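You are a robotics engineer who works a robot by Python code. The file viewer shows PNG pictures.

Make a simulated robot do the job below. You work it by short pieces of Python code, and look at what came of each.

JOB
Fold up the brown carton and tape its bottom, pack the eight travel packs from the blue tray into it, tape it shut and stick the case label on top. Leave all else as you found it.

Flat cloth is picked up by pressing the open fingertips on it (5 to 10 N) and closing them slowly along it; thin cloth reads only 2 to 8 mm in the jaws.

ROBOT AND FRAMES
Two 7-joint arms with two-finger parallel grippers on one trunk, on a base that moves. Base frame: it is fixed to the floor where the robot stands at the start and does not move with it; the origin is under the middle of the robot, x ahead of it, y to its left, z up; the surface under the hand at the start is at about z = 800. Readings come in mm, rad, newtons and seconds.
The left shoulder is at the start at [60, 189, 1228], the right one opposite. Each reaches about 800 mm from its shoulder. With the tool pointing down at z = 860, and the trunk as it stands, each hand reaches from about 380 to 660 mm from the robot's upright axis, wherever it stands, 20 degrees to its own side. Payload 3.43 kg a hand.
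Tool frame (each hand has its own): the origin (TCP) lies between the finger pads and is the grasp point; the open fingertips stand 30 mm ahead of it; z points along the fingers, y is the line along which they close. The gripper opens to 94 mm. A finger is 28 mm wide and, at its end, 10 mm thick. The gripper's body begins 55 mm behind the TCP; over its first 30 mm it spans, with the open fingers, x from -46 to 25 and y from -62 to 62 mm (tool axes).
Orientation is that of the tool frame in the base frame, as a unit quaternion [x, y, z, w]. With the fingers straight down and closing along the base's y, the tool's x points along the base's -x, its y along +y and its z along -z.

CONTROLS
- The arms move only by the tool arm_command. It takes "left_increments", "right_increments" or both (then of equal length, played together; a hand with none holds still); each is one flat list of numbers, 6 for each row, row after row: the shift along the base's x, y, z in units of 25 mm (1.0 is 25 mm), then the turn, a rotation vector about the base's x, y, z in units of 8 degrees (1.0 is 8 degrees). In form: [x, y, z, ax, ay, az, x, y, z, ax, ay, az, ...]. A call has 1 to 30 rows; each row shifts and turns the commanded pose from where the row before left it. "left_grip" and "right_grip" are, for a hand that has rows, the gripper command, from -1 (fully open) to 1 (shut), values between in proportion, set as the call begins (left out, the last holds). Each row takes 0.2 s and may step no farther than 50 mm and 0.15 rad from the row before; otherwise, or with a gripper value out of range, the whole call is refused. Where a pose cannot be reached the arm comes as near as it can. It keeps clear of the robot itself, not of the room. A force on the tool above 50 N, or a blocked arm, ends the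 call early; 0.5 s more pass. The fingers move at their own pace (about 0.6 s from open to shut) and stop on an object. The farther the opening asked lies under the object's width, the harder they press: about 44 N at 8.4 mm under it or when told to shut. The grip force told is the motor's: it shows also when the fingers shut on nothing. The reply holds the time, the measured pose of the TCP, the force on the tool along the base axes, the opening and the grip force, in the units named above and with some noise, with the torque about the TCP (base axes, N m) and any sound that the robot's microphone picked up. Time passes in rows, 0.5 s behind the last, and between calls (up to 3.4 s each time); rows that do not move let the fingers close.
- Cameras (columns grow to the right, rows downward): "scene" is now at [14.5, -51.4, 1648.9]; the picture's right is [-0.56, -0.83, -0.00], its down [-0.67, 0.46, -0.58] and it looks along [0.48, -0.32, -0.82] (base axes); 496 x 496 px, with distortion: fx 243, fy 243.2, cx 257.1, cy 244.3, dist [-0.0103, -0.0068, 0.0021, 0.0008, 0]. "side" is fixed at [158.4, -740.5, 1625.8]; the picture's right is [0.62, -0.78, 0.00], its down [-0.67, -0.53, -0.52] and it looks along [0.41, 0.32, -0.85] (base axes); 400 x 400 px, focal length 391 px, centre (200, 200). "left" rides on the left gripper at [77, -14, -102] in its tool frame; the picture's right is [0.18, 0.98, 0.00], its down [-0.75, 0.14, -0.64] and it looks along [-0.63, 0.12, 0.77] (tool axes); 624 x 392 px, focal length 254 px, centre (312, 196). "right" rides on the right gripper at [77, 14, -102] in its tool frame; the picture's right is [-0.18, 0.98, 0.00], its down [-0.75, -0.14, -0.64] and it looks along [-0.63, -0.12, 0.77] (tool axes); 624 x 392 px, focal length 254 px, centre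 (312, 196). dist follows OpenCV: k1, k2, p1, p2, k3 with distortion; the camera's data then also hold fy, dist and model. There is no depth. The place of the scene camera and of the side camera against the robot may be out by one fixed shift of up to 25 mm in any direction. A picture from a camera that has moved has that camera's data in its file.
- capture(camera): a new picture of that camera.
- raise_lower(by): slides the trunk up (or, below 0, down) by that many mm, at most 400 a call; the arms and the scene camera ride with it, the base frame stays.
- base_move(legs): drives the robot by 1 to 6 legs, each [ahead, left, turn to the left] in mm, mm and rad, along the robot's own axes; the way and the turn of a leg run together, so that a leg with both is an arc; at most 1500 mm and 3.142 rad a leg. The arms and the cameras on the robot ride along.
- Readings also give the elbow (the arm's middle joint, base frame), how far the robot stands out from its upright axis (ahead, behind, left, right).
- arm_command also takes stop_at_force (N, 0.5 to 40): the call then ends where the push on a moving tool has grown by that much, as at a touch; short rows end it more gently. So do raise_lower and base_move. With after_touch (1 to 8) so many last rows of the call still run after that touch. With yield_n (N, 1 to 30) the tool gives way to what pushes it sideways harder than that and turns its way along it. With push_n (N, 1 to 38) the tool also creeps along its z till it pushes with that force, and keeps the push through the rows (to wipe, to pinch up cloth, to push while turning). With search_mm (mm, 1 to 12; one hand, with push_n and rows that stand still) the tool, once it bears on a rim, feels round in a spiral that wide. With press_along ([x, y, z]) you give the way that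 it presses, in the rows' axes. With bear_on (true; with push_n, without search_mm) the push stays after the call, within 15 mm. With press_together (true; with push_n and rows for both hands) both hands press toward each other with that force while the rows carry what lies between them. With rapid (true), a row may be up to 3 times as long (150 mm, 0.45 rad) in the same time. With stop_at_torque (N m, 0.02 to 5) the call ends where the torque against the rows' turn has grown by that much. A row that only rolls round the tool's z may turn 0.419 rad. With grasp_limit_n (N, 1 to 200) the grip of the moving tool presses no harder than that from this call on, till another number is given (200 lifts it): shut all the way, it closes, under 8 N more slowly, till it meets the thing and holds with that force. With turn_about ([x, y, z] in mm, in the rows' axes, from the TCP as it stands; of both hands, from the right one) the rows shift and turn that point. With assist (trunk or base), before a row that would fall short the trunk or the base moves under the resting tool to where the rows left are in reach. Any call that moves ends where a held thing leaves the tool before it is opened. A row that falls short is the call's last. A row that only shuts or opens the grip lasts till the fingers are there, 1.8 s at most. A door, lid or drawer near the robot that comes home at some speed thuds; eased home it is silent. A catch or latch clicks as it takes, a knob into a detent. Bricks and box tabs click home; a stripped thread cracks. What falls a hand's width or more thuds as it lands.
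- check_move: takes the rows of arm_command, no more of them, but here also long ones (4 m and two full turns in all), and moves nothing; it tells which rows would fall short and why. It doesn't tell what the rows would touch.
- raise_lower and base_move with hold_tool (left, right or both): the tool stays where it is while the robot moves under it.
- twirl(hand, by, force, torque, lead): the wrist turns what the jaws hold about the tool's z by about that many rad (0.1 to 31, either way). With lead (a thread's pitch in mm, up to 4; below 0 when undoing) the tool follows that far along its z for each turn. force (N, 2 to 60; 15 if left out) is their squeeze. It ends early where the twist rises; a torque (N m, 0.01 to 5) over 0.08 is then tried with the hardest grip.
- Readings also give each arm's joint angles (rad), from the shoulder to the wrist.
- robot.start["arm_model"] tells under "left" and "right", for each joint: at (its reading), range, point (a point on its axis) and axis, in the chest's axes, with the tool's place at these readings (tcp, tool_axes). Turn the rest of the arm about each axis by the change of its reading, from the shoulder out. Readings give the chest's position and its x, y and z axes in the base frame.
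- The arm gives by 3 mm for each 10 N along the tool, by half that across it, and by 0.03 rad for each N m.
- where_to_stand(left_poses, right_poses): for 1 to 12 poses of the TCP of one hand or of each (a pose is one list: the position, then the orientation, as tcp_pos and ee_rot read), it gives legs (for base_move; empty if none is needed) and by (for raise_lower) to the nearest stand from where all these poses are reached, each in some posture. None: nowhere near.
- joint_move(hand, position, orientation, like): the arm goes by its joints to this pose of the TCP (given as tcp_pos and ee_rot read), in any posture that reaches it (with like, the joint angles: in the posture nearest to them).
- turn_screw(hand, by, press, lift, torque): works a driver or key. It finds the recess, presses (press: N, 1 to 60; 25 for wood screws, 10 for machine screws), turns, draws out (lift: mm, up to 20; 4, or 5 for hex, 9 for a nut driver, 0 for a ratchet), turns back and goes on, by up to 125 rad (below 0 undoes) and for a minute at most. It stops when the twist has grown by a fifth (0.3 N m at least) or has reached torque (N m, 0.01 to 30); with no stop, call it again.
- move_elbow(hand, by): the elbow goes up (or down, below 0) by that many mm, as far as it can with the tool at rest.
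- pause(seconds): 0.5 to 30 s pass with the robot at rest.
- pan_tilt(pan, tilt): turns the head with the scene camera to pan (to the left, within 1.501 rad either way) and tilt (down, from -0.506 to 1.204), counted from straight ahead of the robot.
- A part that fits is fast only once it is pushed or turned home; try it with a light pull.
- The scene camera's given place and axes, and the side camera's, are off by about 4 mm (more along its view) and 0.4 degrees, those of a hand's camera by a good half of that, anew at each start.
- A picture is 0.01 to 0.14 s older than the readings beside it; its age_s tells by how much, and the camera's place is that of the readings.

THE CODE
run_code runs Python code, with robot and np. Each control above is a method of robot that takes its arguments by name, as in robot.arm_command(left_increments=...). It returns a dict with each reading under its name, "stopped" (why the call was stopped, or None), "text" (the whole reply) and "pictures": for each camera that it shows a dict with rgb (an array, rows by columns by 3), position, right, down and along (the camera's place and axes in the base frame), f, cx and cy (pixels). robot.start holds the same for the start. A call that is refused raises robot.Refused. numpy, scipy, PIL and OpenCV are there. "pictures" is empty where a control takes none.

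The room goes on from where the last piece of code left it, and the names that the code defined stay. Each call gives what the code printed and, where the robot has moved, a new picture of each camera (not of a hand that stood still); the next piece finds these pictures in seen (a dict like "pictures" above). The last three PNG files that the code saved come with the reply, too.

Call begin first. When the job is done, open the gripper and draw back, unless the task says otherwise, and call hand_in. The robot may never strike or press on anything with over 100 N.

Request:
begin()

```text
The code runs in /workdir/runs/start0.
time: 0.0
left_tcp_pos: [438.9, -59.5, 1089.8]
left_ee_rot: [0.001, 1.0, 0.001, 0.001]
left_contact_force: [1.1, 0.1, 0.1]
left_torque: [0.01, -0.04, -0.02]
left_width: 93.9
left_grasp_force: 0.0
left_joint angles: [-0.581, 0.649, 0.068, 1.581, 0.0, 0.841, 0.581]
left_elbow: [247.3, 63.5, 1450.6]
right_tcp_pos: [318.6, -355.8, 1097.0]
right_ee_rot: [0.0, 1.0, 0.0, -0.001]
right_contact_force: [0.0, -0.6, -0.1]
right_torque: [0.0, 0.03, 0.0]
right_width: 94.0
right_grasp_force: 0.1
right_joint angles: [0.574, 0.152, 0.33, 2.079, 0.0, 0.581, -0.574]
right_elbow: [166.1, -261.2, 1512.5]
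trunk travel left (down, up): [-800.0, 190.0]
robot x, y, heading: [2.2, -2.5, -0.002]
stands out: [493.0, 230.0, 278.0, 418.0]
chest position: [1.0, -0.8, 1228.2]
chest axes: [[1.0, 0.0, -0.0013], [0.0, 1.0, 0.0012], [0.0013, -0.0012, 1.0]]
head pan, tilt: [-0.599, 0.955]
at 0 s; pictures: scene, right, left, side
```

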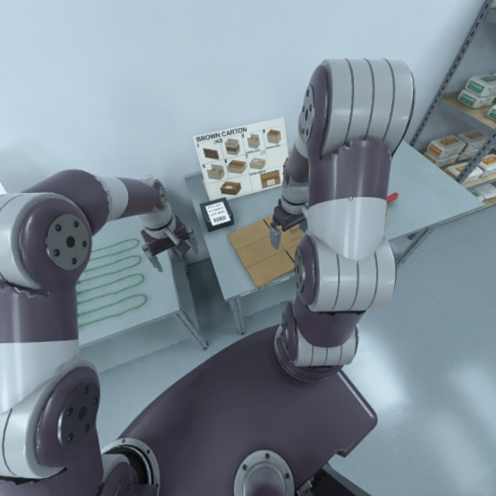

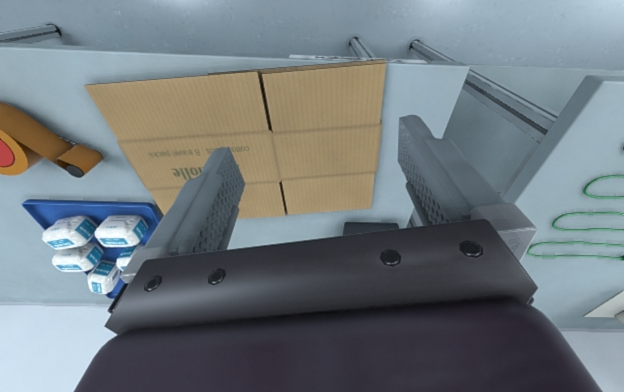

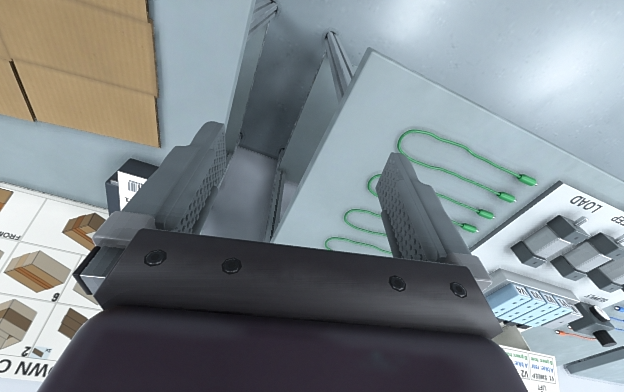

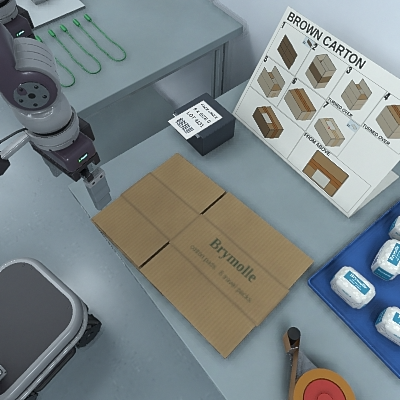

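```python
import numpy as np, cv2, os
from PIL import Image
from scipy.spatial.transform import Rotation as R
print(robot.start.keys())
print(robot.start['text'] if 'text' in robot.start else '')
print(robot.start['arm_model'])
for k,p in robot.start['pictures'].items():
    print(k,{a:(b if a!='rgb' else b.shape) for a,b in p.items()})
def save(img,name,scale=2,crop=None):
    if isinstance(img,dict): img=img['rgb']
    if crop is not None:
        x0,y0,x1,y1=crop; img=img[y0:y1,x0:x1]
    im=cv2.resize(np.ascontiguousarray(img),None,fx=scale,fy=scale,interpolation=cv2.INTER_CUBIC)
    Image.fromarray(im).save(name)
P=robot.start['pictures']
save(P['side'],'side.png',3)
save(P['side'],'card.png',6,(225,0,400,220))
print(os.listdir('.'))
```

```text
dict_keys(['stopped', 'text', 'time', 'left_tcp_pos', 'left_ee_rot', 'left_contact_force', 'left_torque', 'left_width', 'left_grasp_force', 'left_joint angles', 'left_elbow', 'right_tcp_pos', 'right_ee_rot', 'right_contact_force', 'right_torque', 'right_width', 'right_grasp_force', 'right_joint angles', 'right_elbow', 'trunk travel left (down, up)', 'robot x, y, heading', 'stands out', 'chest position', 'chest axes', 'head pan, tilt', 'pictures', 'arm_model'])
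time: 0.0
left_tcp_pos: [438.9, -59.5, 1089.8]
left_ee_rot: [0.001, 1.0, 0.001, 0.001]
left_contact_force: [1.1, 0.1, 0.1]
left_torque: [0.01, -0.04, -0.02]
left_width: 93.9
left_grasp_force: 0.0
left_joint angles: [-0.581, 0.649, 0.068, 1.581, 0.0, 0.841, 0.581]
left_elbow: [247.3, 63.5, 1450.6]
right_tcp_pos: [318.6, -355.8, 1097.0]
right_ee_rot: [0.0, 1.0, 0.0, -0.001]
right_contact_force: [0.0, -0.6, -0.1]
right_torque: [0.0, 0.03, 0.0]
right_width: 94.0
right_grasp_force: 0.1
right_joint angles: [0.574, 0.152, 0.33, 2.079, 0.0, 0.581, -0.574]
right_elbow: [166.1, -261.2, 1512.5]
trunk travel left (down, up): [-800.0, 190.0]
robot x, y, heading: [2.2, -2.5, -0.002]
stands out: [493.0, 230.0, 278.0, 418.0]
chest position: [1.0, -0.8, 1228.2]
chest axes: [[1.0, 0.0, -0.0013], [0.0, 1.0, 0.0012], [0.0013, -0.0012, 1.0]]
head pan, tilt: [-0.599, 0.955]
{'left': {'at': [-0.58189, 0.65014, 0.06842, 1.58074, -0.00017, 0.84177, 0.58189], 'range': [[-2.25147, 2.25147], [-0.31416, 2.70526], [-0.45379, 1.65806], [0.03491, 2.56563], [-2.86234, 2.86234], [-2.00713, 0.95993], [-3.00197, 3.00197]], 'point': [[58.5, 190.2, -99.7], [58.4, 190.3, 0.3], [138.5, 137.6, 126.8], [247.5, 66.0, 223.7], [320.7, 17.7, 192.1], [435.6, -57.9, 69.9], [435.7, -58.0, -0.1]], 'axis': [[-0.0013, 0.0012, 1.0], [0.5496, 0.8354, -0.0003], [0.5496, 0.8354, -0.0003], [0.5496, 0.8354, -0.0003], [-0.6243, 0.4109, 0.6644], [0.5497, 0.8354, -0.0002], [-0.0018, 0.0014, 1.0]], 'slides': [False, False, False, False, False, False, False], 'tcp': [435.9, -58.1, -135.1], 'tool_axes': [[-1.0, 0.0, -0.0018], [0.0, 1.0, -0.0014], [0.0018, -0.0014, -1.0]]}, 'right': {'at': [0.57334, 0.15167, 0.32899, 2.07886, -0.00017, 0.58172, -0.57334], 'range': [[-2.25147, 2.25147], [-0.31416, 2.70526], [-0.45379, 1.65806], [0.03491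, 2.56563], [-2.86234, 2.86234], [-2.00713, 0.95993], [-3.00197, 3.00197]], 'point': [[58.5, -187.5, -99.3], [58.4, -187.4, 0.7], [78.3, -200.2, 157.7], [165.6, -256.6, 282.6], [230.0, -298.1, 229.5], [315.2, -353.2, 76.0], [315.3, -353.3, 6.0]], 'axis': [[0.0013, -0.0012, -1.0], [0.5425, 0.8401, -0.0003], [0.5425, 0.8401, -0.0003], [0.5425, 0.8401, -0.0003], [0.4629, -0.2992, -0.8344], [0.5424, 0.8401, -0.0004], [0.0016, -0.0015, -1.0]], 'slides': [False, False, False, False, False, False, False], 'tcp': [315.5, -353.5, -129.0], 'tool_axes': [[-1.0, -0.0001, -0.0016], [-0.0001, 1.0, -0.0015], [0.0016, -0.0015, -1.0]]}}
scene {'position': array([  14.5,  -51.4, 1648.9]), 'right': array([-5.642e-01, -8.256e-01, -2.000e-04]), 'down': array([-0.6748,  0.4613, -0.5761]), 'along': array([ 0.4757, -0.3249, -0.8174]), 'f': 243.0, 'cx': 257.1, 'cy': 244.3, 'fy': 243.2, 'dist': array([-0.0103, -0.0068,  0.0021,  0.0008,  0.    ]), 'model': 'radial', 'age_s': 0.042, 'rgb': (496, 496, 3)}
right {'position': array([ 241.5, -341.5, 1198.3]), 'right': array([0.1843, 0.9828, 0.0014]), 'down': array([ 0.7533, -0.1421,  0.6421]), 'along': array([ 0.6313, -0.1172, -0.7667]), 'f': 254.3, 'cx': 312.0, 'cy': 196.0, 'age_s': 0.022, 'rgb': (392, 624, 3)}
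left {'position': array([ 363.5,  -75.6, 1192.2]), 'right': array([-1.825e-01,  9.832e-01, -6.000e-04]), 'down': array([0.7536, 0.1402, 0.6423]), 'along': array([ 0.6316,  0.1167, -0.7665]), 'f': 254.3, 'cx': 312.0, 'cy': 196.0, 'age_s': 0.04, 'rgb': (392, 624, 3)}
side {'position': array([ 158.4, -740.5, 1625.8]), 'right': array([ 0.6233, -0.782 ,  0.    ]), 'down': array([-0.6682, -0.5326, -0.5195]), 'along': array([ 0.4062,  0.3238, -0.8545]), 'f': 391.3, 'cx': 200.0, 'cy': 200.0, 'age_s': 0.1, 'rgb': (400, 400, 3)}
['now.json', '.link', '.new', '.mark', '.shown', 'card.png', 'printed.txt', 'pics', 'side.png']
at 0 s; pictures: side.png, card.png
```

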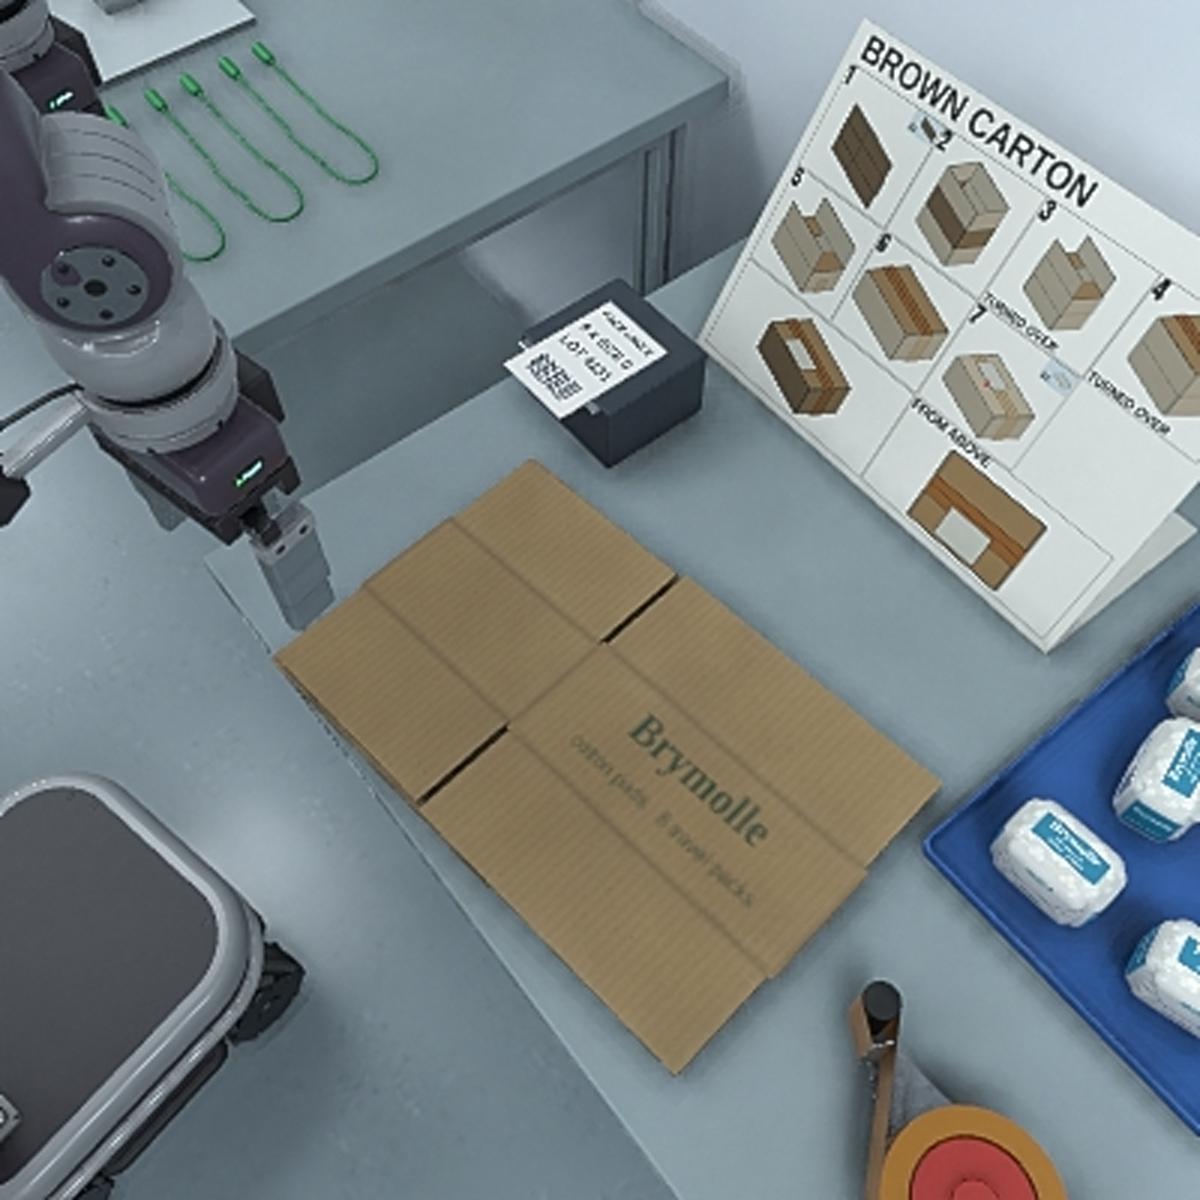

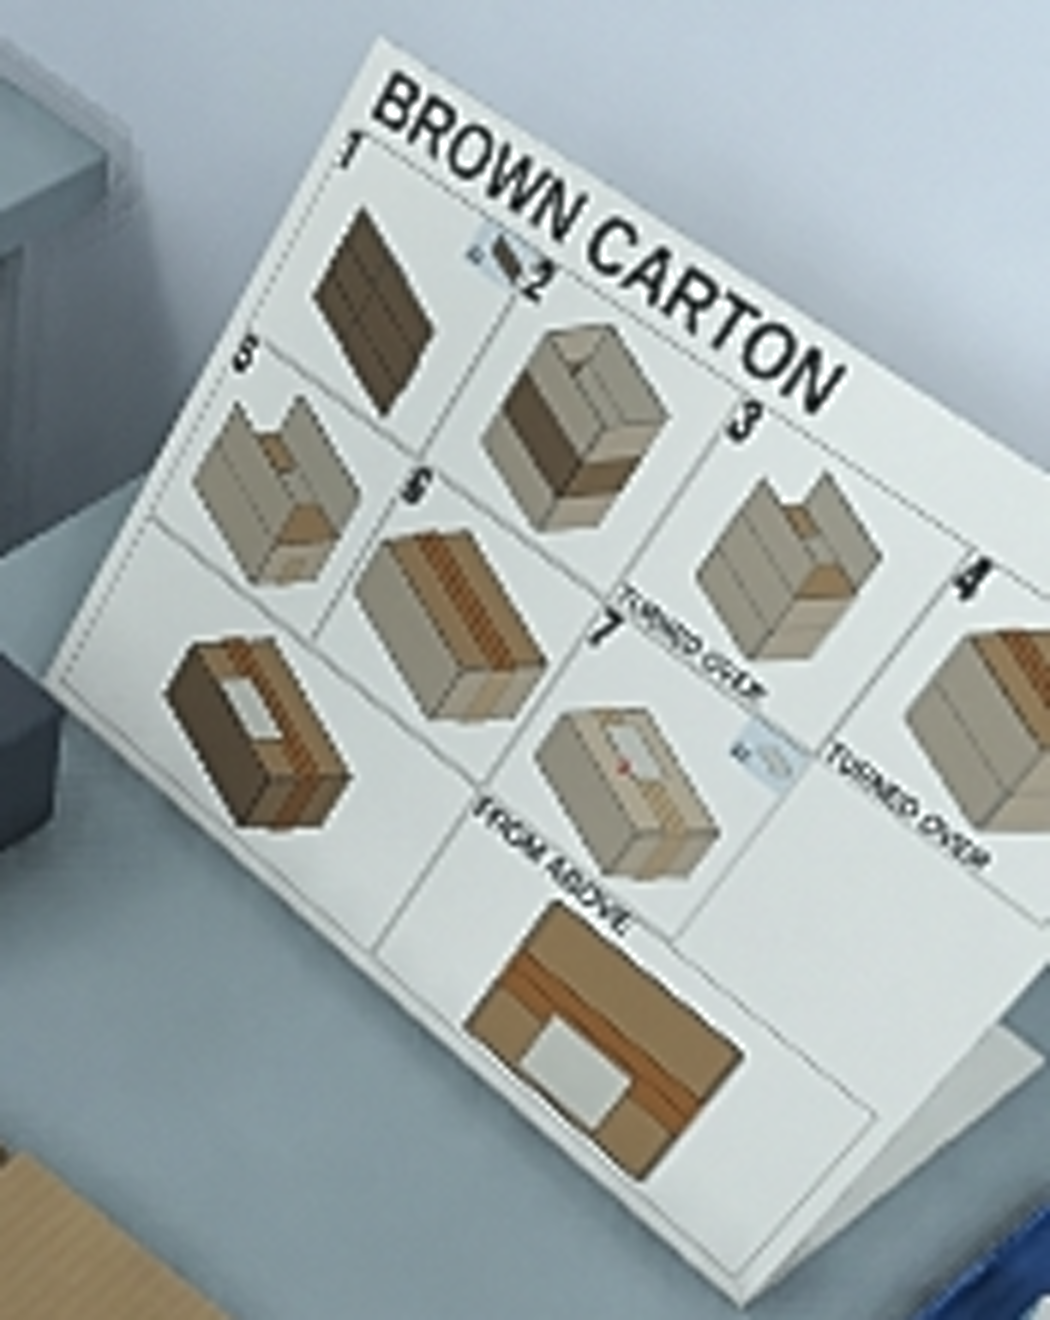

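```python
np.set_printoptions(precision=2,suppress=True,linewidth=150)
def ray(p,u,v):
    if 'dist' in p and p['dist'] is not None:
        K=np.array([[p['f'],0,p['cx']],[0,p.get('fy',p['f']),p['cy']],[0,0,1]])
        x,y=cv2.undistortPoints(np.array([[[u,v]]],float),K,np.array(p['dist']))[0,0]
    else:
        x=(u-p['cx'])/p['f']; y=(v-p['cy'])/p['f']
    d=p['along']+x*p['right']+y*p['down']
    return np.array(p['position'],float),d/np.linalg.norm(d)
def hit(p,u,v,z=800):
    o,d=ray(p,u,v); return o+d*(z-o[2])/d[2]
def proj(p,X):
    X=np.atleast_2d(np.array(X,float))-p['position']
    c=np.stack([X@p['right'],X@p['down'],X@p['along']],1)
    if 'dist' in p and p['dist'] is not None:
        K=np.array([[p['f'],0,p['cx']],[0,p.get('fy',p['f']),p['cy']],[0,0,1]])
        uv=cv2.projectPoints(c,np.zeros(3),np.zeros(3),K,np.array(p['dist']))[0][:,0]
    else:
        uv=np.stack([p['cx']+p['f']*c[:,0]/c[:,2],p['cy']+p['f']*c[:,1]/c[:,2]],1)
    return uv
def tri(*obs):
    A=np.zeros((3,3));b=np.zeros(3);rs=[]
    for p,u,v in obs:
        o,d=ray(p,u,v);M=np.eye(3)-np.outer(d,d);A+=M;b+=M@o;rs.append((o,M))
    X=np.linalg.solve(A,b)
    return X,[round(float(np.linalg.norm(M@(X-o))),1) for o,M in rs]
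def ortho(p,x0,x1,y0,y1,z=800,s=2,name=None,grid=50):
    # top view: up = +x, right = -y
    xs=np.arange(x1,x0,-1/s);ys=np.arange(y1,y0,-1/s)
    X,Y=np.meshgrid(xs,ys,indexing='ij')
    uv=proj(p,np.stack([X.ravel(),Y.ravel(),np.full(X.size,z)],1)).reshape(*X.shape,2).astype(np.float32)
    im=cv2.remap(p['rgb'],uv[...,0]-0.0,uv[...,1]-0.0,cv2.INTER_CUBIC)
    if grid:
        for x in np.arange(np.ceil(x0/grid)*grid,x1,grid):
            r=int((x1-x)*s); im[r:r+1,::4]=(255,0,0); cv2.putText(im,str(int(x)),(2,r-2),0,0.4,(255,0,0),1)
        for y in np.arange(np.ceil(y0/grid)*grid,y1,grid):
            c=int((y1-y)*s); im[::4,c:c+1]=(255,0,0); cv2.putText(im,str(int(y)),(c+2,12),0,0.4,(255,0,0),1)
    if name: Image.fromarray(im).save(name)
    return im
S=P['side']
for n,(u,v) in dict(a=(275/3,659/3),b=(531/3,459/3),c=(941/3,782/3),d=(676/3,1075/3),tabcorner=(205/3,558/3)).items():
    print(n,hit(S,u,v,806))
ortho(S,200,900,-950,-50,806,1.3,'o1.png')
ortho(P['right'],200,900,-950,-50,806,1.3,'o2.png')
ortho(P['scene'],0,1000,-1500,0,806,0.8,'o3.png',100);
```

```text
a [ 344.64 -262.43  806.  ]
b [ 623.95 -291.6   806.  ]
c [ 582.45 -728.17  806.  ]
d [ 294.05 -696.1   806.  ]
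tabcorner [ 374.53 -146.19  806.  ]
at 0 s; pictures: o1.png, o2.png, o3.png
```

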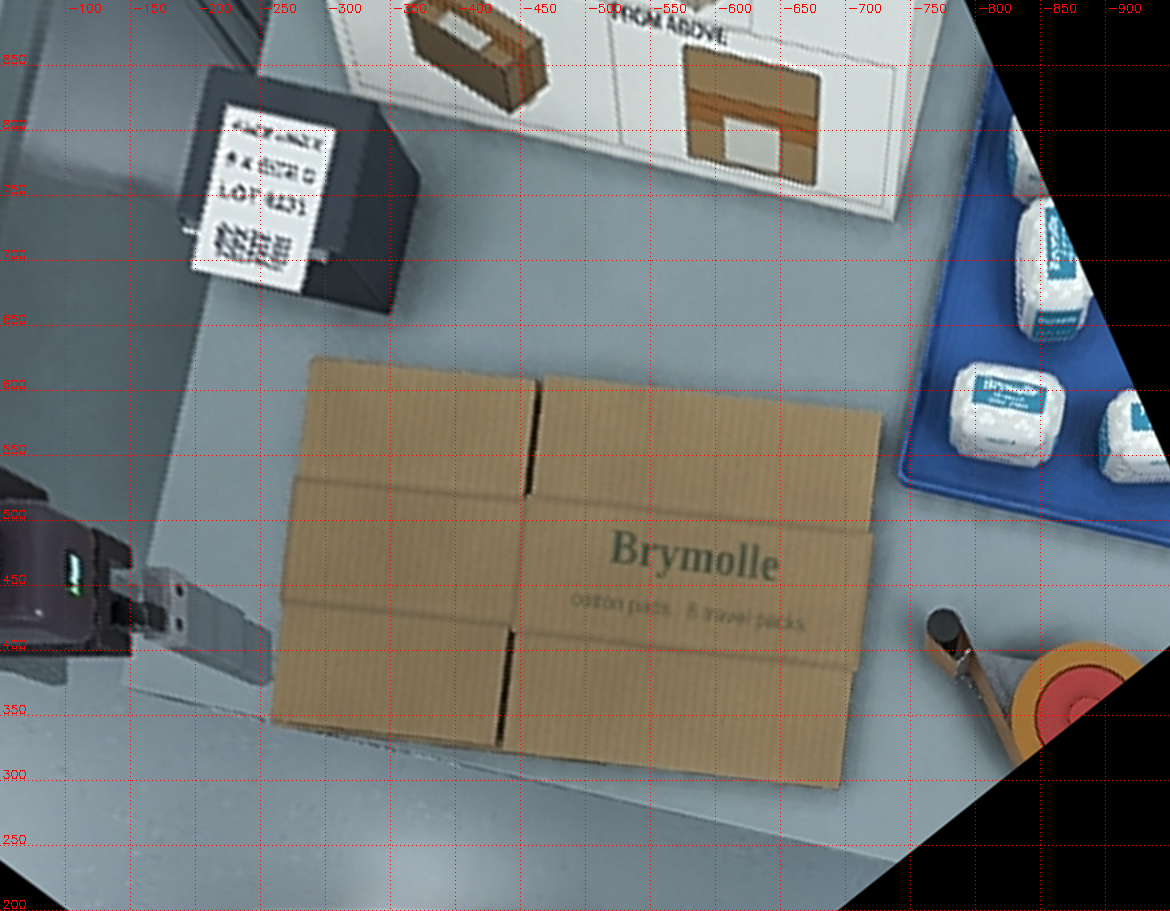

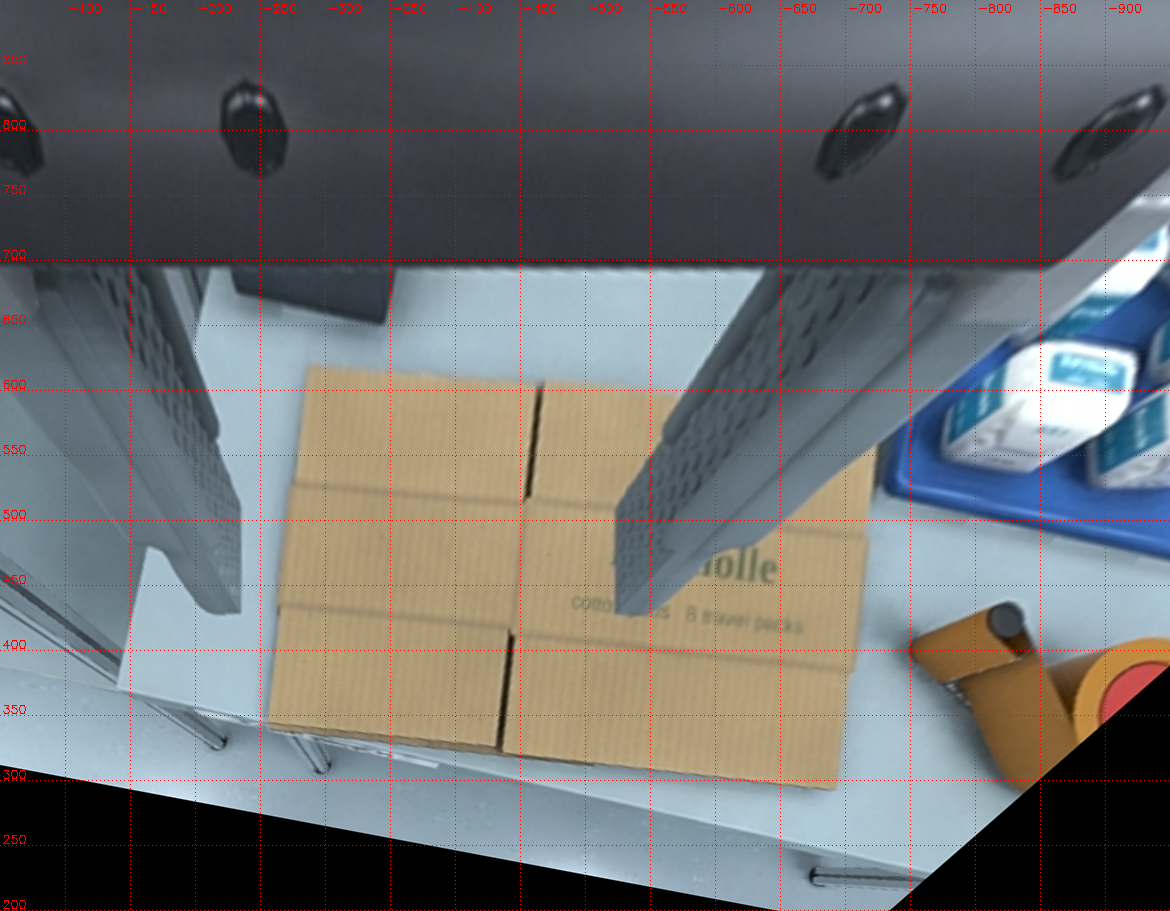

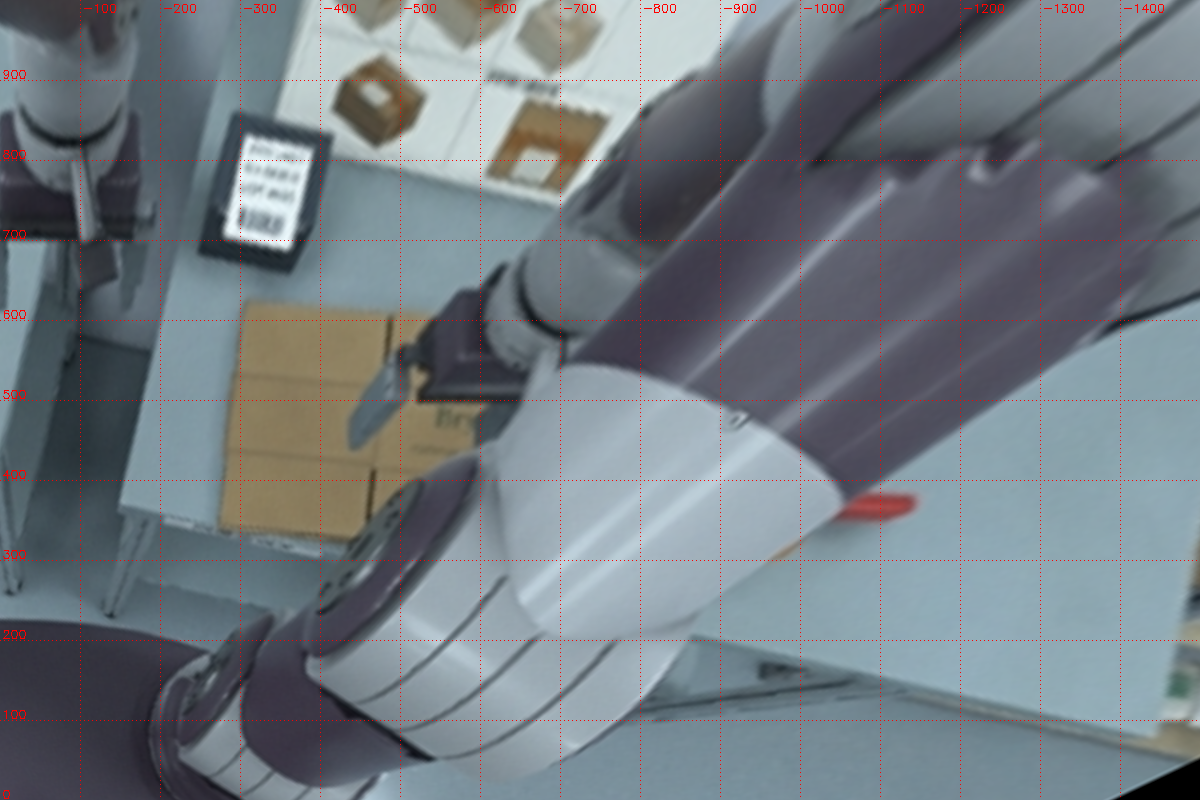

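```python
last=robot.start
def upd(r):
    global last
    last=r
    return r
def st(r=None,hands='lr'):
    r=r or last
    for h in ('left','right'):
        if h[0] in hands:
            print(h[0],'pos',np.array(r[h+'_tcp_pos']),'F',np.array(r[h+'_contact_force']),'T',np.array(r[h+'_torque']),'w',r[h+'_width'],'g',r[h+'_grasp_force'])
    if r['stopped']: print('STOPPED',r['stopped'])
r=upd(robot.pan_tilt(pan=-1.2,tilt=0.9)); print(r['text'])
p1=robot.capture(camera='scene')
print(p1.keys())
save(p1['pictures']['scene'],'a.png',2)
r=upd(robot.pan_tilt(pan=-1.5,tilt=0.6))
p2=robot.capture(camera='scene')
save(p2['pictures']['scene'],'b.png',2)
r=upd(robot.pan_tilt(pan=0,tilt=0.9))
```

```text
time: 1.4
left_tcp_pos: [439.0, -59.8, 1090.1]
left_ee_rot: [0.001, 1.0, 0.001, 0.0]
left_contact_force: [0.1, -0.6, -0.5]
left_torque: [0.01, 0.04, 0.02]
left_width: 93.9
left_grasp_force: 0.1
left_joint angles: [-0.583, 0.651, 0.068, 1.578, 0.0, 0.845, 0.583]
left_elbow: [247.3, 63.5, 1450.6]
right_tcp_pos: [318.5, -356.1, 1096.9]
right_ee_rot: [0.0, 1.0, 0.0, -0.001]
right_contact_force: [0.3, -0.1, 0.2]
right_torque: [0.0, 0.01, 0.02]
right_width: 94.0
right_grasp_force: 0.1
right_joint angles: [0.574, 0.154, 0.328, 2.077, 0.0, 0.583, -0.576]
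right_elbow: [165.5, -257.4, 1507.0]
trunk travel left (down, up): [-800.0, 190.0]
robot x, y, heading: [2.2, -2.5, -0.002]
stands out: [493.0, 230.0, 278.0, 419.0]
chest position: [1.0, -0.8, 1228.2]
chest axes: [[1.0, 0.0, -0.0013], [0.0, 1.0, 0.0012], [0.0013, -0.0012, 1.0]]
head pan, tilt: [-1.199, 0.899]
dict_keys(['stopped', 'text', 'taken', 'pictures'])
at 5 s; pictures: scene, side, a.png, b.png
```

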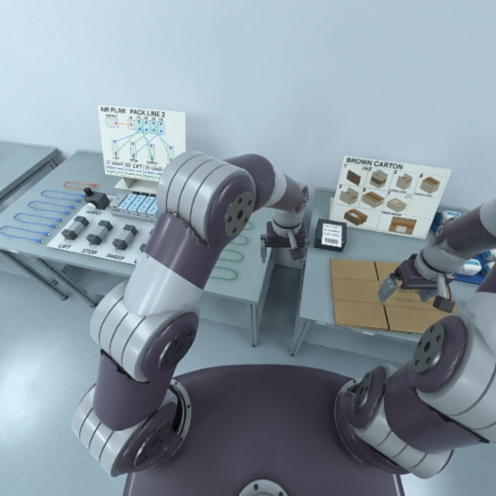

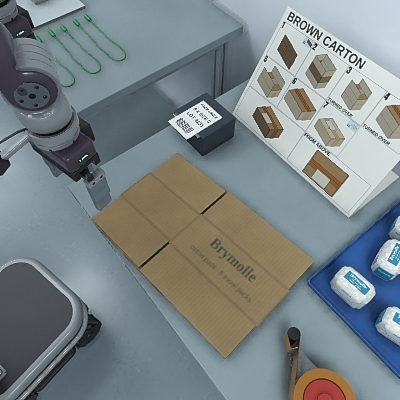

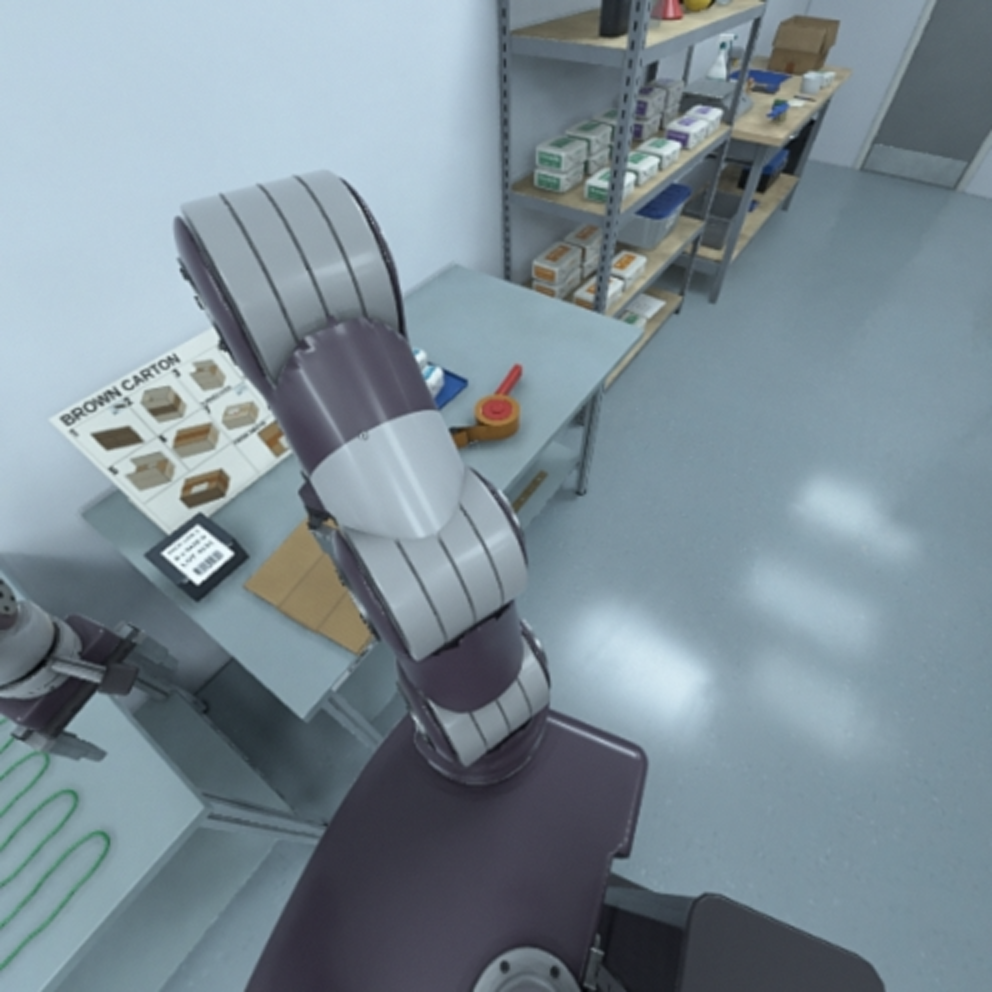

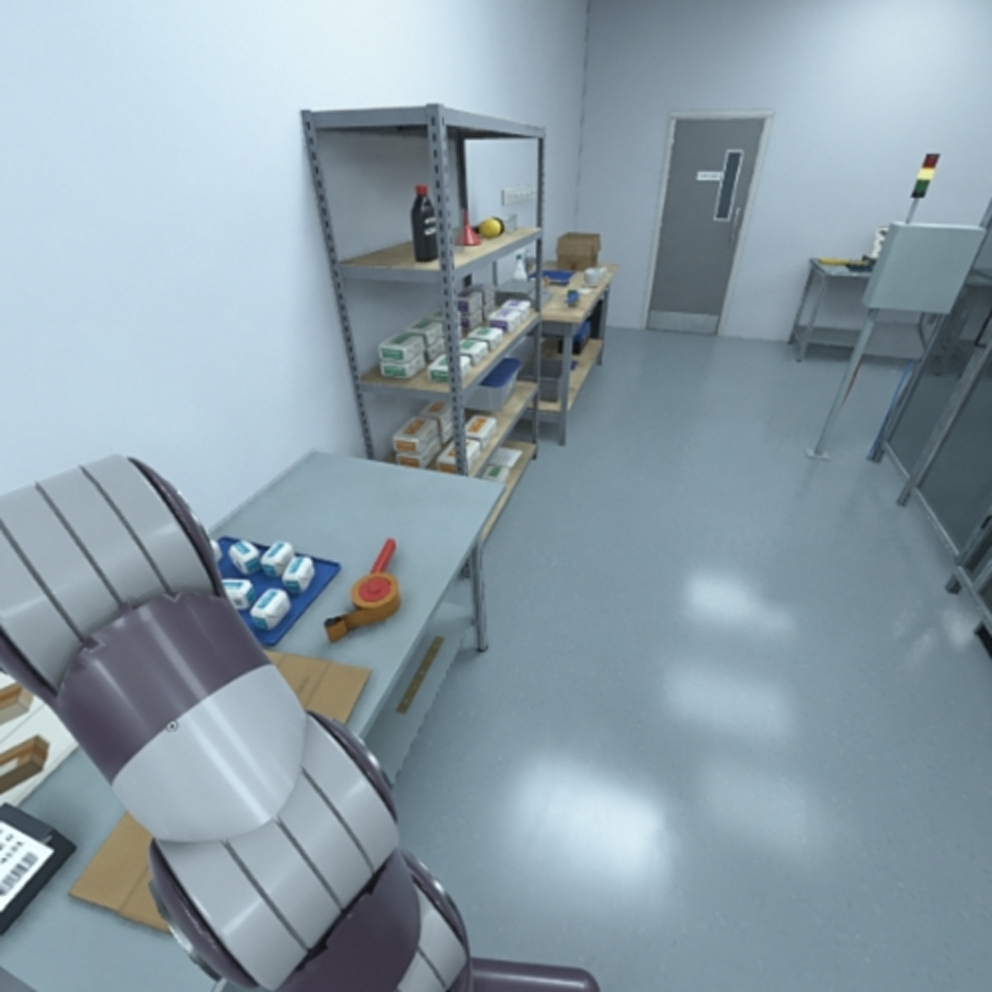

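```python
r=upd(robot.base_move(legs=[[0,0,-0.224],[0,-430,0]])); print(r['text'])
r=upd(robot.pan_tilt(pan=0,tilt=0.9))
```

```text
time: 8.5
left_tcp_pos: [317.7, -568.5, 1090.0]
left_ee_rot: [0.116, 0.993, 0.002, -0.001]
left_contact_force: [-0.5, -0.3, 1.0]
left_torque: [-0.01, -0.01, -0.01]
left_width: 93.9
left_grasp_force: 0.0
left_joint angles: [-0.583, 0.651, 0.068, 1.578, 0.0, 0.845, 0.583]
left_elbow: [162.3, -403.4, 1452.4]
right_tcp_pos: [132.4, -829.1, 1097.1]
right_ee_rot: [0.117, 0.993, 0.001, -0.001]
right_contact_force: [0.9, 0.7, -0.7]
right_torque: [0.03, 0.01, 0.03]
right_width: 94.0
right_grasp_force: 0.1
right_joint angles: [0.576, 0.154, 0.328, 2.077, 0.002, 0.583, -0.576]
right_elbow: [9.6, -698.0, 1506.2]
trunk travel left (down, up): [-800.0, 190.0]
robot x, y, heading: [-97.7, -408.5, -0.229]
stands out: [493.0, 259.0, 278.0, 419.0]
chest position: [-94.1, -410.5, 1227.9]
chest axes: [[0.9732, -0.2299, -0.0014], [0.2299, 0.9732, 0.0018], [0.0009, -0.0021, 1.0]]
head pan, tilt: [0.0, 0.902]
at 10 s; pictures: scene, right, left, side
```

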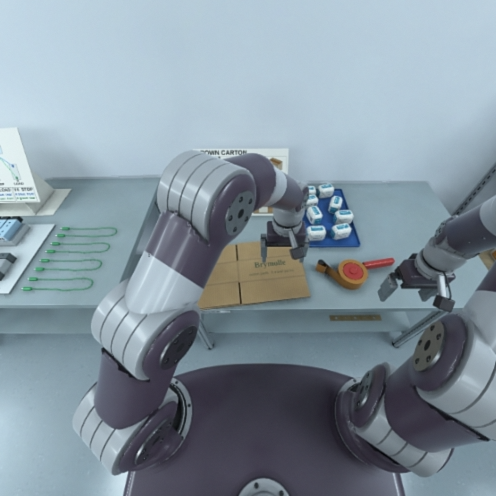

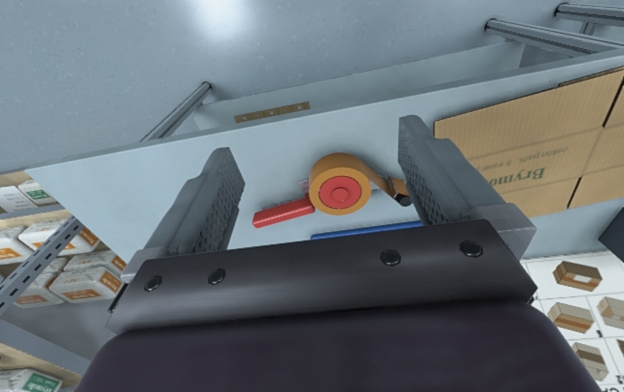

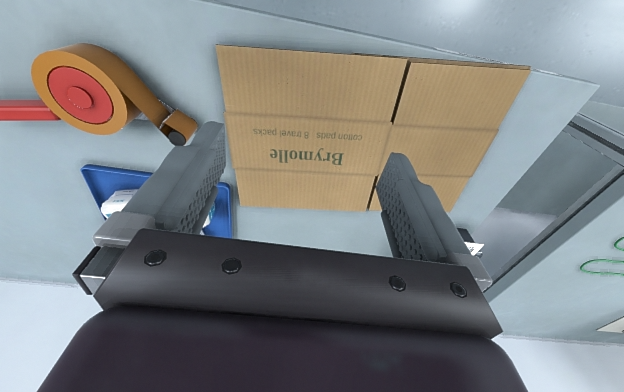

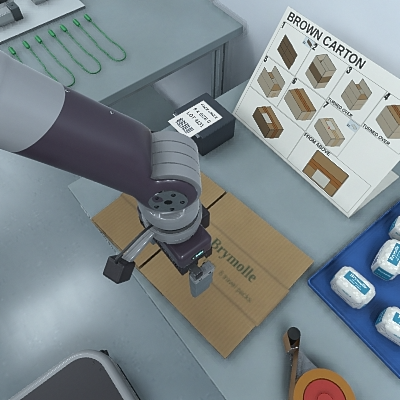

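```python
TH=-0.227
RT=R.from_rotvec([0,0,TH]); MT=RT.as_matrix()
def toT(v): return MT.T@np.array(v,float)
def toB(v): return MT@np.array(v,float)
def picT(p):
    q=dict(p)
    for k in ('position','right','down','along'): q[k]=toT(p[k])
    return q
def cap(c): return picT(robot.capture(camera=c)['pictures'][c])
def pos(h,r=None): return toT((r or last)[h+'_tcp_pos'])
def rot(h,r=None): return RT.inv()*R.from_quat((r or last)[h+'_ee_rot'])
def frc(h,r=None): return toT((r or last)[h+'_contact_force'])
def st(r=None,hands='lr'):
    r=r or last
    for h in ('left','right'):
        if h[0] in hands:
            M=rot(h,r).as_matrix()
            print(h[0],'p',pos(h,r).round(1),'z',M[:,2].round(2),'y',M[:,1].round(2),'F',frc(h,r).round(1),'T',toT(r[h+'_torque']).round(2),'w',r[h+'_width'],'g',r[h+'_grasp_force'])
    if r['stopped']: print('STOPPED',r['stopped'])
    for l in r['text'].split('\n'):
        if 'sound' in l.lower() or 'heard' in l.lower() or 'short' in l.lower(): print('  >>',l)
def ori(z,y):
    z=np.array(z,float);z/=np.linalg.norm(z);y=np.array(y,float);y-=z*(y@z);y/=np.linalg.norm(y)
    return R.from_matrix(np.stack([np.cross(y,z),y,z],1))
DOWN=ori([0,0,-1],[0,1,0])
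def Rz(d): return R.from_rotvec([0,0,np.radians(d)])
def Ry(d): return R.from_rotvec([0,np.radians(d),0])
def Rx(d): return R.from_rotvec([np.radians(d),0,0])
def gripv(w): return float(np.clip(1-2*w/94.,-1,1))
def rows_from(p0,r0,wps):
    out=[]
    for p,r in wps:
        dp=toB(np.array(p,float)-p0)/25; dr=toB((r*r0.inv()).as_rotvec())/np.radians(8)
        out.append(np.r_[dp,dr]); p0=np.array(p,float); r0=r
    return out
def interp(p0,r0,p1,r1,n):
    rv=(r1*r0.inv()).as_rotvec()
    return [(p0+(p1-p0)*k/n,R.from_rotvec(rv*k/n)*r0) for k in range(1,n+1)]
def nsteps(p0,r0,p1,r1,step,astep):
    return max(1,int(np.ceil(np.linalg.norm(p1-p0)/step)),int(np.ceil((r1*r0.inv()).magnitude()/astep)))
r=upd(robot.pause(seconds=0.5)); st()
p0=pos('left')
r=upd(robot.arm_command(left_increments=list(np.r_[toB([0,40,0])/25,0,0,0]),right_increments=list(np.r_[toB([40,0,0])/25,0,0,0])))
st(); print(r['text'])
```

```text
l p [ 437.  -481.9 1090.3] z [-0.  0. -1.] y [0.01 1.   0.  ] F [-0.3 -0.1 -0.2] T [ 0.01  0.01 -0.02] w 93.9 g 0.0
r p [ 314.7 -777.  1096.1] z [-0. -0. -1.] y [ 0.01  1.   -0.  ] F [-0.4 -0.6  0. ] T [ 0.   -0.01 -0.01] w 94.0 g 0.0
l p [ 437.1 -442.8 1093.4] z [-0.  0. -1.] y [0.01 1.   0.  ] F [-0.2 -0.7 -0.7] T [-0.    0.01 -0.03] w 93.9 g 0.0
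r p [ 355.2 -778.2 1097.3] z [-0. -0. -1.] y [ 0.01  1.   -0.  ] F [ 0.1  0.3 -0.5] T [0.03 0.02 0.02] w 94.0 g 0.1
time: 11.4
left_tcp_pos: [326.2, -529.8, 1093.4]
left_ee_rot: [0.116, 0.993, 0.001, -0.001]
left_contact_force: [-0.3, -0.6, -0.7]
left_torque: [0.0, 0.01, -0.03]
left_width: 93.9
left_grasp_force: 0.0
left_joint angles: [-0.504, 0.576, 0.098, 1.672, 0.0, 0.796, 0.506]
left_elbow: [164.1, -382.7, 1461.5]
right_tcp_pos: [170.9, -838.2, 1097.3]
right_ee_rot: [0.117, 0.993, 0.0, -0.001]
right_contact_force: [0.2, 0.3, -0.5]
right_torque: [0.03, 0.01, 0.02]
right_width: 94.0
right_grasp_force: 0.1
right_joint angles: [0.515, 0.248, 0.302, 1.953, 0.0, 0.641, -0.517]
right_elbow: [31.0, -707.9, 1498.7]
left joints allow a turn about the tool's z of: [3.491, -2.443]
right joints allow a turn about the tool's z of: [3.491, -2.443]
trunk travel left (down, up): [-800.0, 190.0]
robot x, y, heading: [-97.7, -408.4, -0.229]
stands out: [492.0, 259.0, 277.0, 420.0]
chest position: [-93.8, -410.8, 1227.4]
chest axes: [[0.9732, -0.2298, -0.0013], [0.2298, 0.9732, 0.001], [0.0011, -0.0013, 1.0]]
head pan, tilt: [0.0, 0.902]
at 11 s; pictures: scene, right, left, side
```

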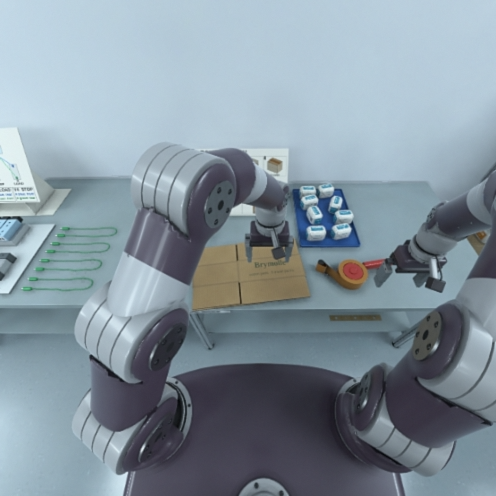

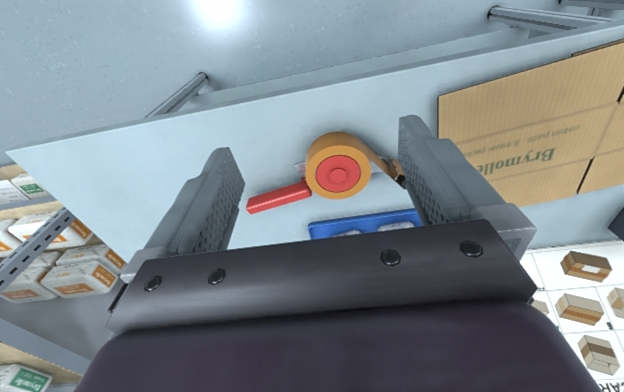

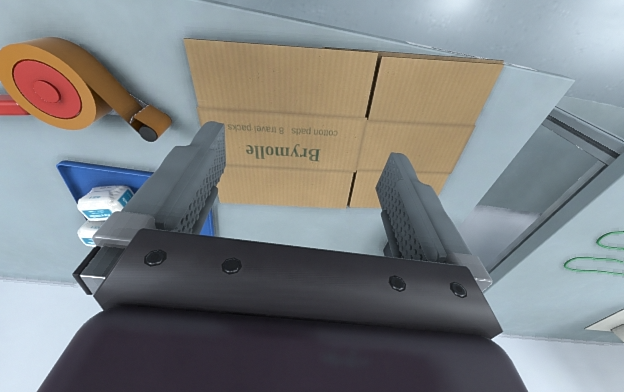

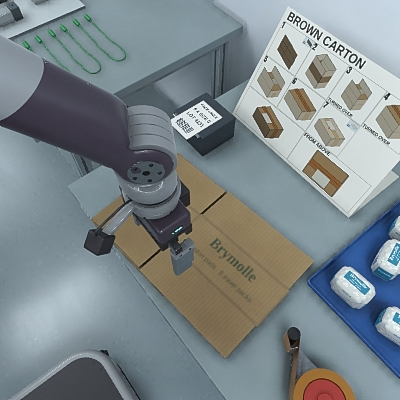

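```python
def plan(h,wps,step=35,astep=0.13,start=None):
    p,r=start if start else (pos(h),rot(h)); out=[]
    for w in wps:
        p1=p if w[0] is None else np.array(w[0],float); r1=r if (len(w)<2 or w[1] is None) else w[1]
        n=w[2] if len(w)>2 else nsteps(p,r,p1,r1,step,astep)
        out+=interp(p,r,p1,r1,n); p,r=p1,r1
    return out
def check(h,wps,**kw):
    rows=rows_from(pos(h),rot(h),[(np.array(w[0],float),w[1]) for w in wps])
    r=robot.check_move(**{h+'_increments':[float(x) for x in np.ravel(rows)]})
    return r['text']
def mv(L=None,Rr=None,lg=None,rg=None,step=35,astep=0.13,show=True,sync=True,**kw):
    # L, Rr: lists of (pos,rot[,n]) in the table frame; lg, rg: opening in mm
    W={}
    if L is not None and Rr is not None and sync and len(L)==len(Rr):
        cur={h:(pos(h),rot(h)) for h in ('left','right')}; L2=[];R2=[]
        for a,b in zip(L,Rr):
            ns=[];nx={}
            for h,w in (('left',a),('right',b)):
                p,r=cur[h]; p1=p if w[0] is None else np.array(w[0],float); r1=r if (len(w)<2 or w[1] is None) else w[1]
                ns.append(w[2] if len(w)>2 else nsteps(p,r,p1,r1,step,astep)); nx[h]=(p1,r1)
            cur=nx; L2.append(nx['left']+(max(ns),)); R2.append(nx['right']+(max(ns),))
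        L,Rr=L2,R2
    for h,w in (('left',L),('right',Rr)):
        if w is not None: W[h]=rows_from(pos(h),rot(h),plan(h,w,step,astep))
    return play(W,lg,rg,show,**kw)
def play(W,lg=None,rg=None,show=True,**kw):
    n=max(len(v) for v in W.values())
    for h in W: W[h]=list(W[h])+[np.zeros(6)]*(n-len(W[h]))
    nch=int(np.ceil(n/30)); sz=int(np.ceil(n/nch))
    for i in range(0,n,sz):
        a={h+'_increments':[float(x) for x in np.ravel(W[h][i:i+sz])] for h in W}
        if i==0:
            if lg is not None: a['left_grip']=gripv(lg)
            if rg is not None: a['right_grip']=gripv(rg)
        r=upd(robot.arm_command(**a,**kw))
        if r['stopped']: break
    if show: st(r,''.join(h[0] for h in W))
    return r
def go(h,p=None,r=None,g=None,n=None,**kw):
    w=[(p,r)] if n is None else [(p,r,n)]
    return mv(L=w,lg=g,**kw) if h=='left' else mv(Rr=w,rg=g,**kw)
def path(h,wps,g=None,**kw):
    return mv(L=wps,lg=g,**kw) if h=='left' else mv(Rr=wps,rg=g,**kw)
def rel(h,d=(0,0,0),dr=None,**kw):
    return go(h,pos(h)+np.array(d,float),(dr*rot(h) if dr is not None else rot(h)),**kw)
def grip(h,w,n=3,**kw):
    return play({h:[np.zeros(6)]*n},lg=w if h=='left' else None,rg=w if h=='right' else None,**kw)
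print(check('left',[([700,-330,1080],Ry(-40)*DOWN)]))
```

```text
every row is in reach
at 11 s; pictures: scene, side
```

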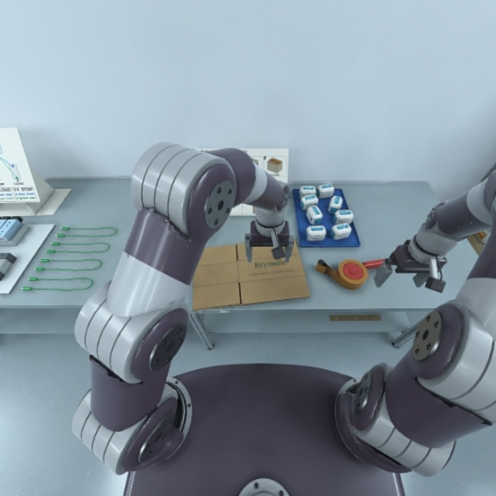

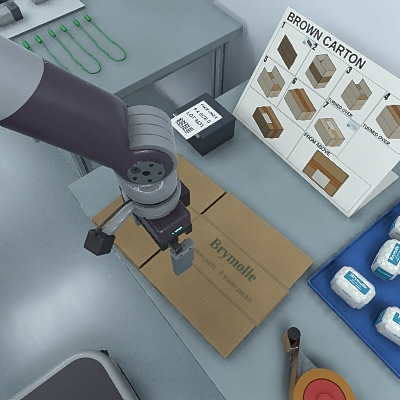

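```python
S=picT(seen['side']); C=picT(seen['scene'])
print(hit(S,235,113,800),hit(S,349,217,800))
print(tri((S,288,6),(C,192,149)))
go('left',[720,-340,1060],Ry(-50)*DOWN)
a=cap('left'); save(a['rgb'][::-1,::-1],'a.png',2)
```

```text
[ 892.09 -126.99  800.  ] [ 884.12 -552.99  800.  ]
(array([1016.16, -139.75, 1081.29]), [0.2, 0.2])
l p [ 718.2 -339.2 1057.1] z [ 0.76  0.   -0.65] y [0. 1. 0.] F [ 0.1 -0.5 -0.4] T [-0.02  0.01  0.  ] w 93.9 g 0.0
at 14 s; pictures: scene, left, side, a.png
```

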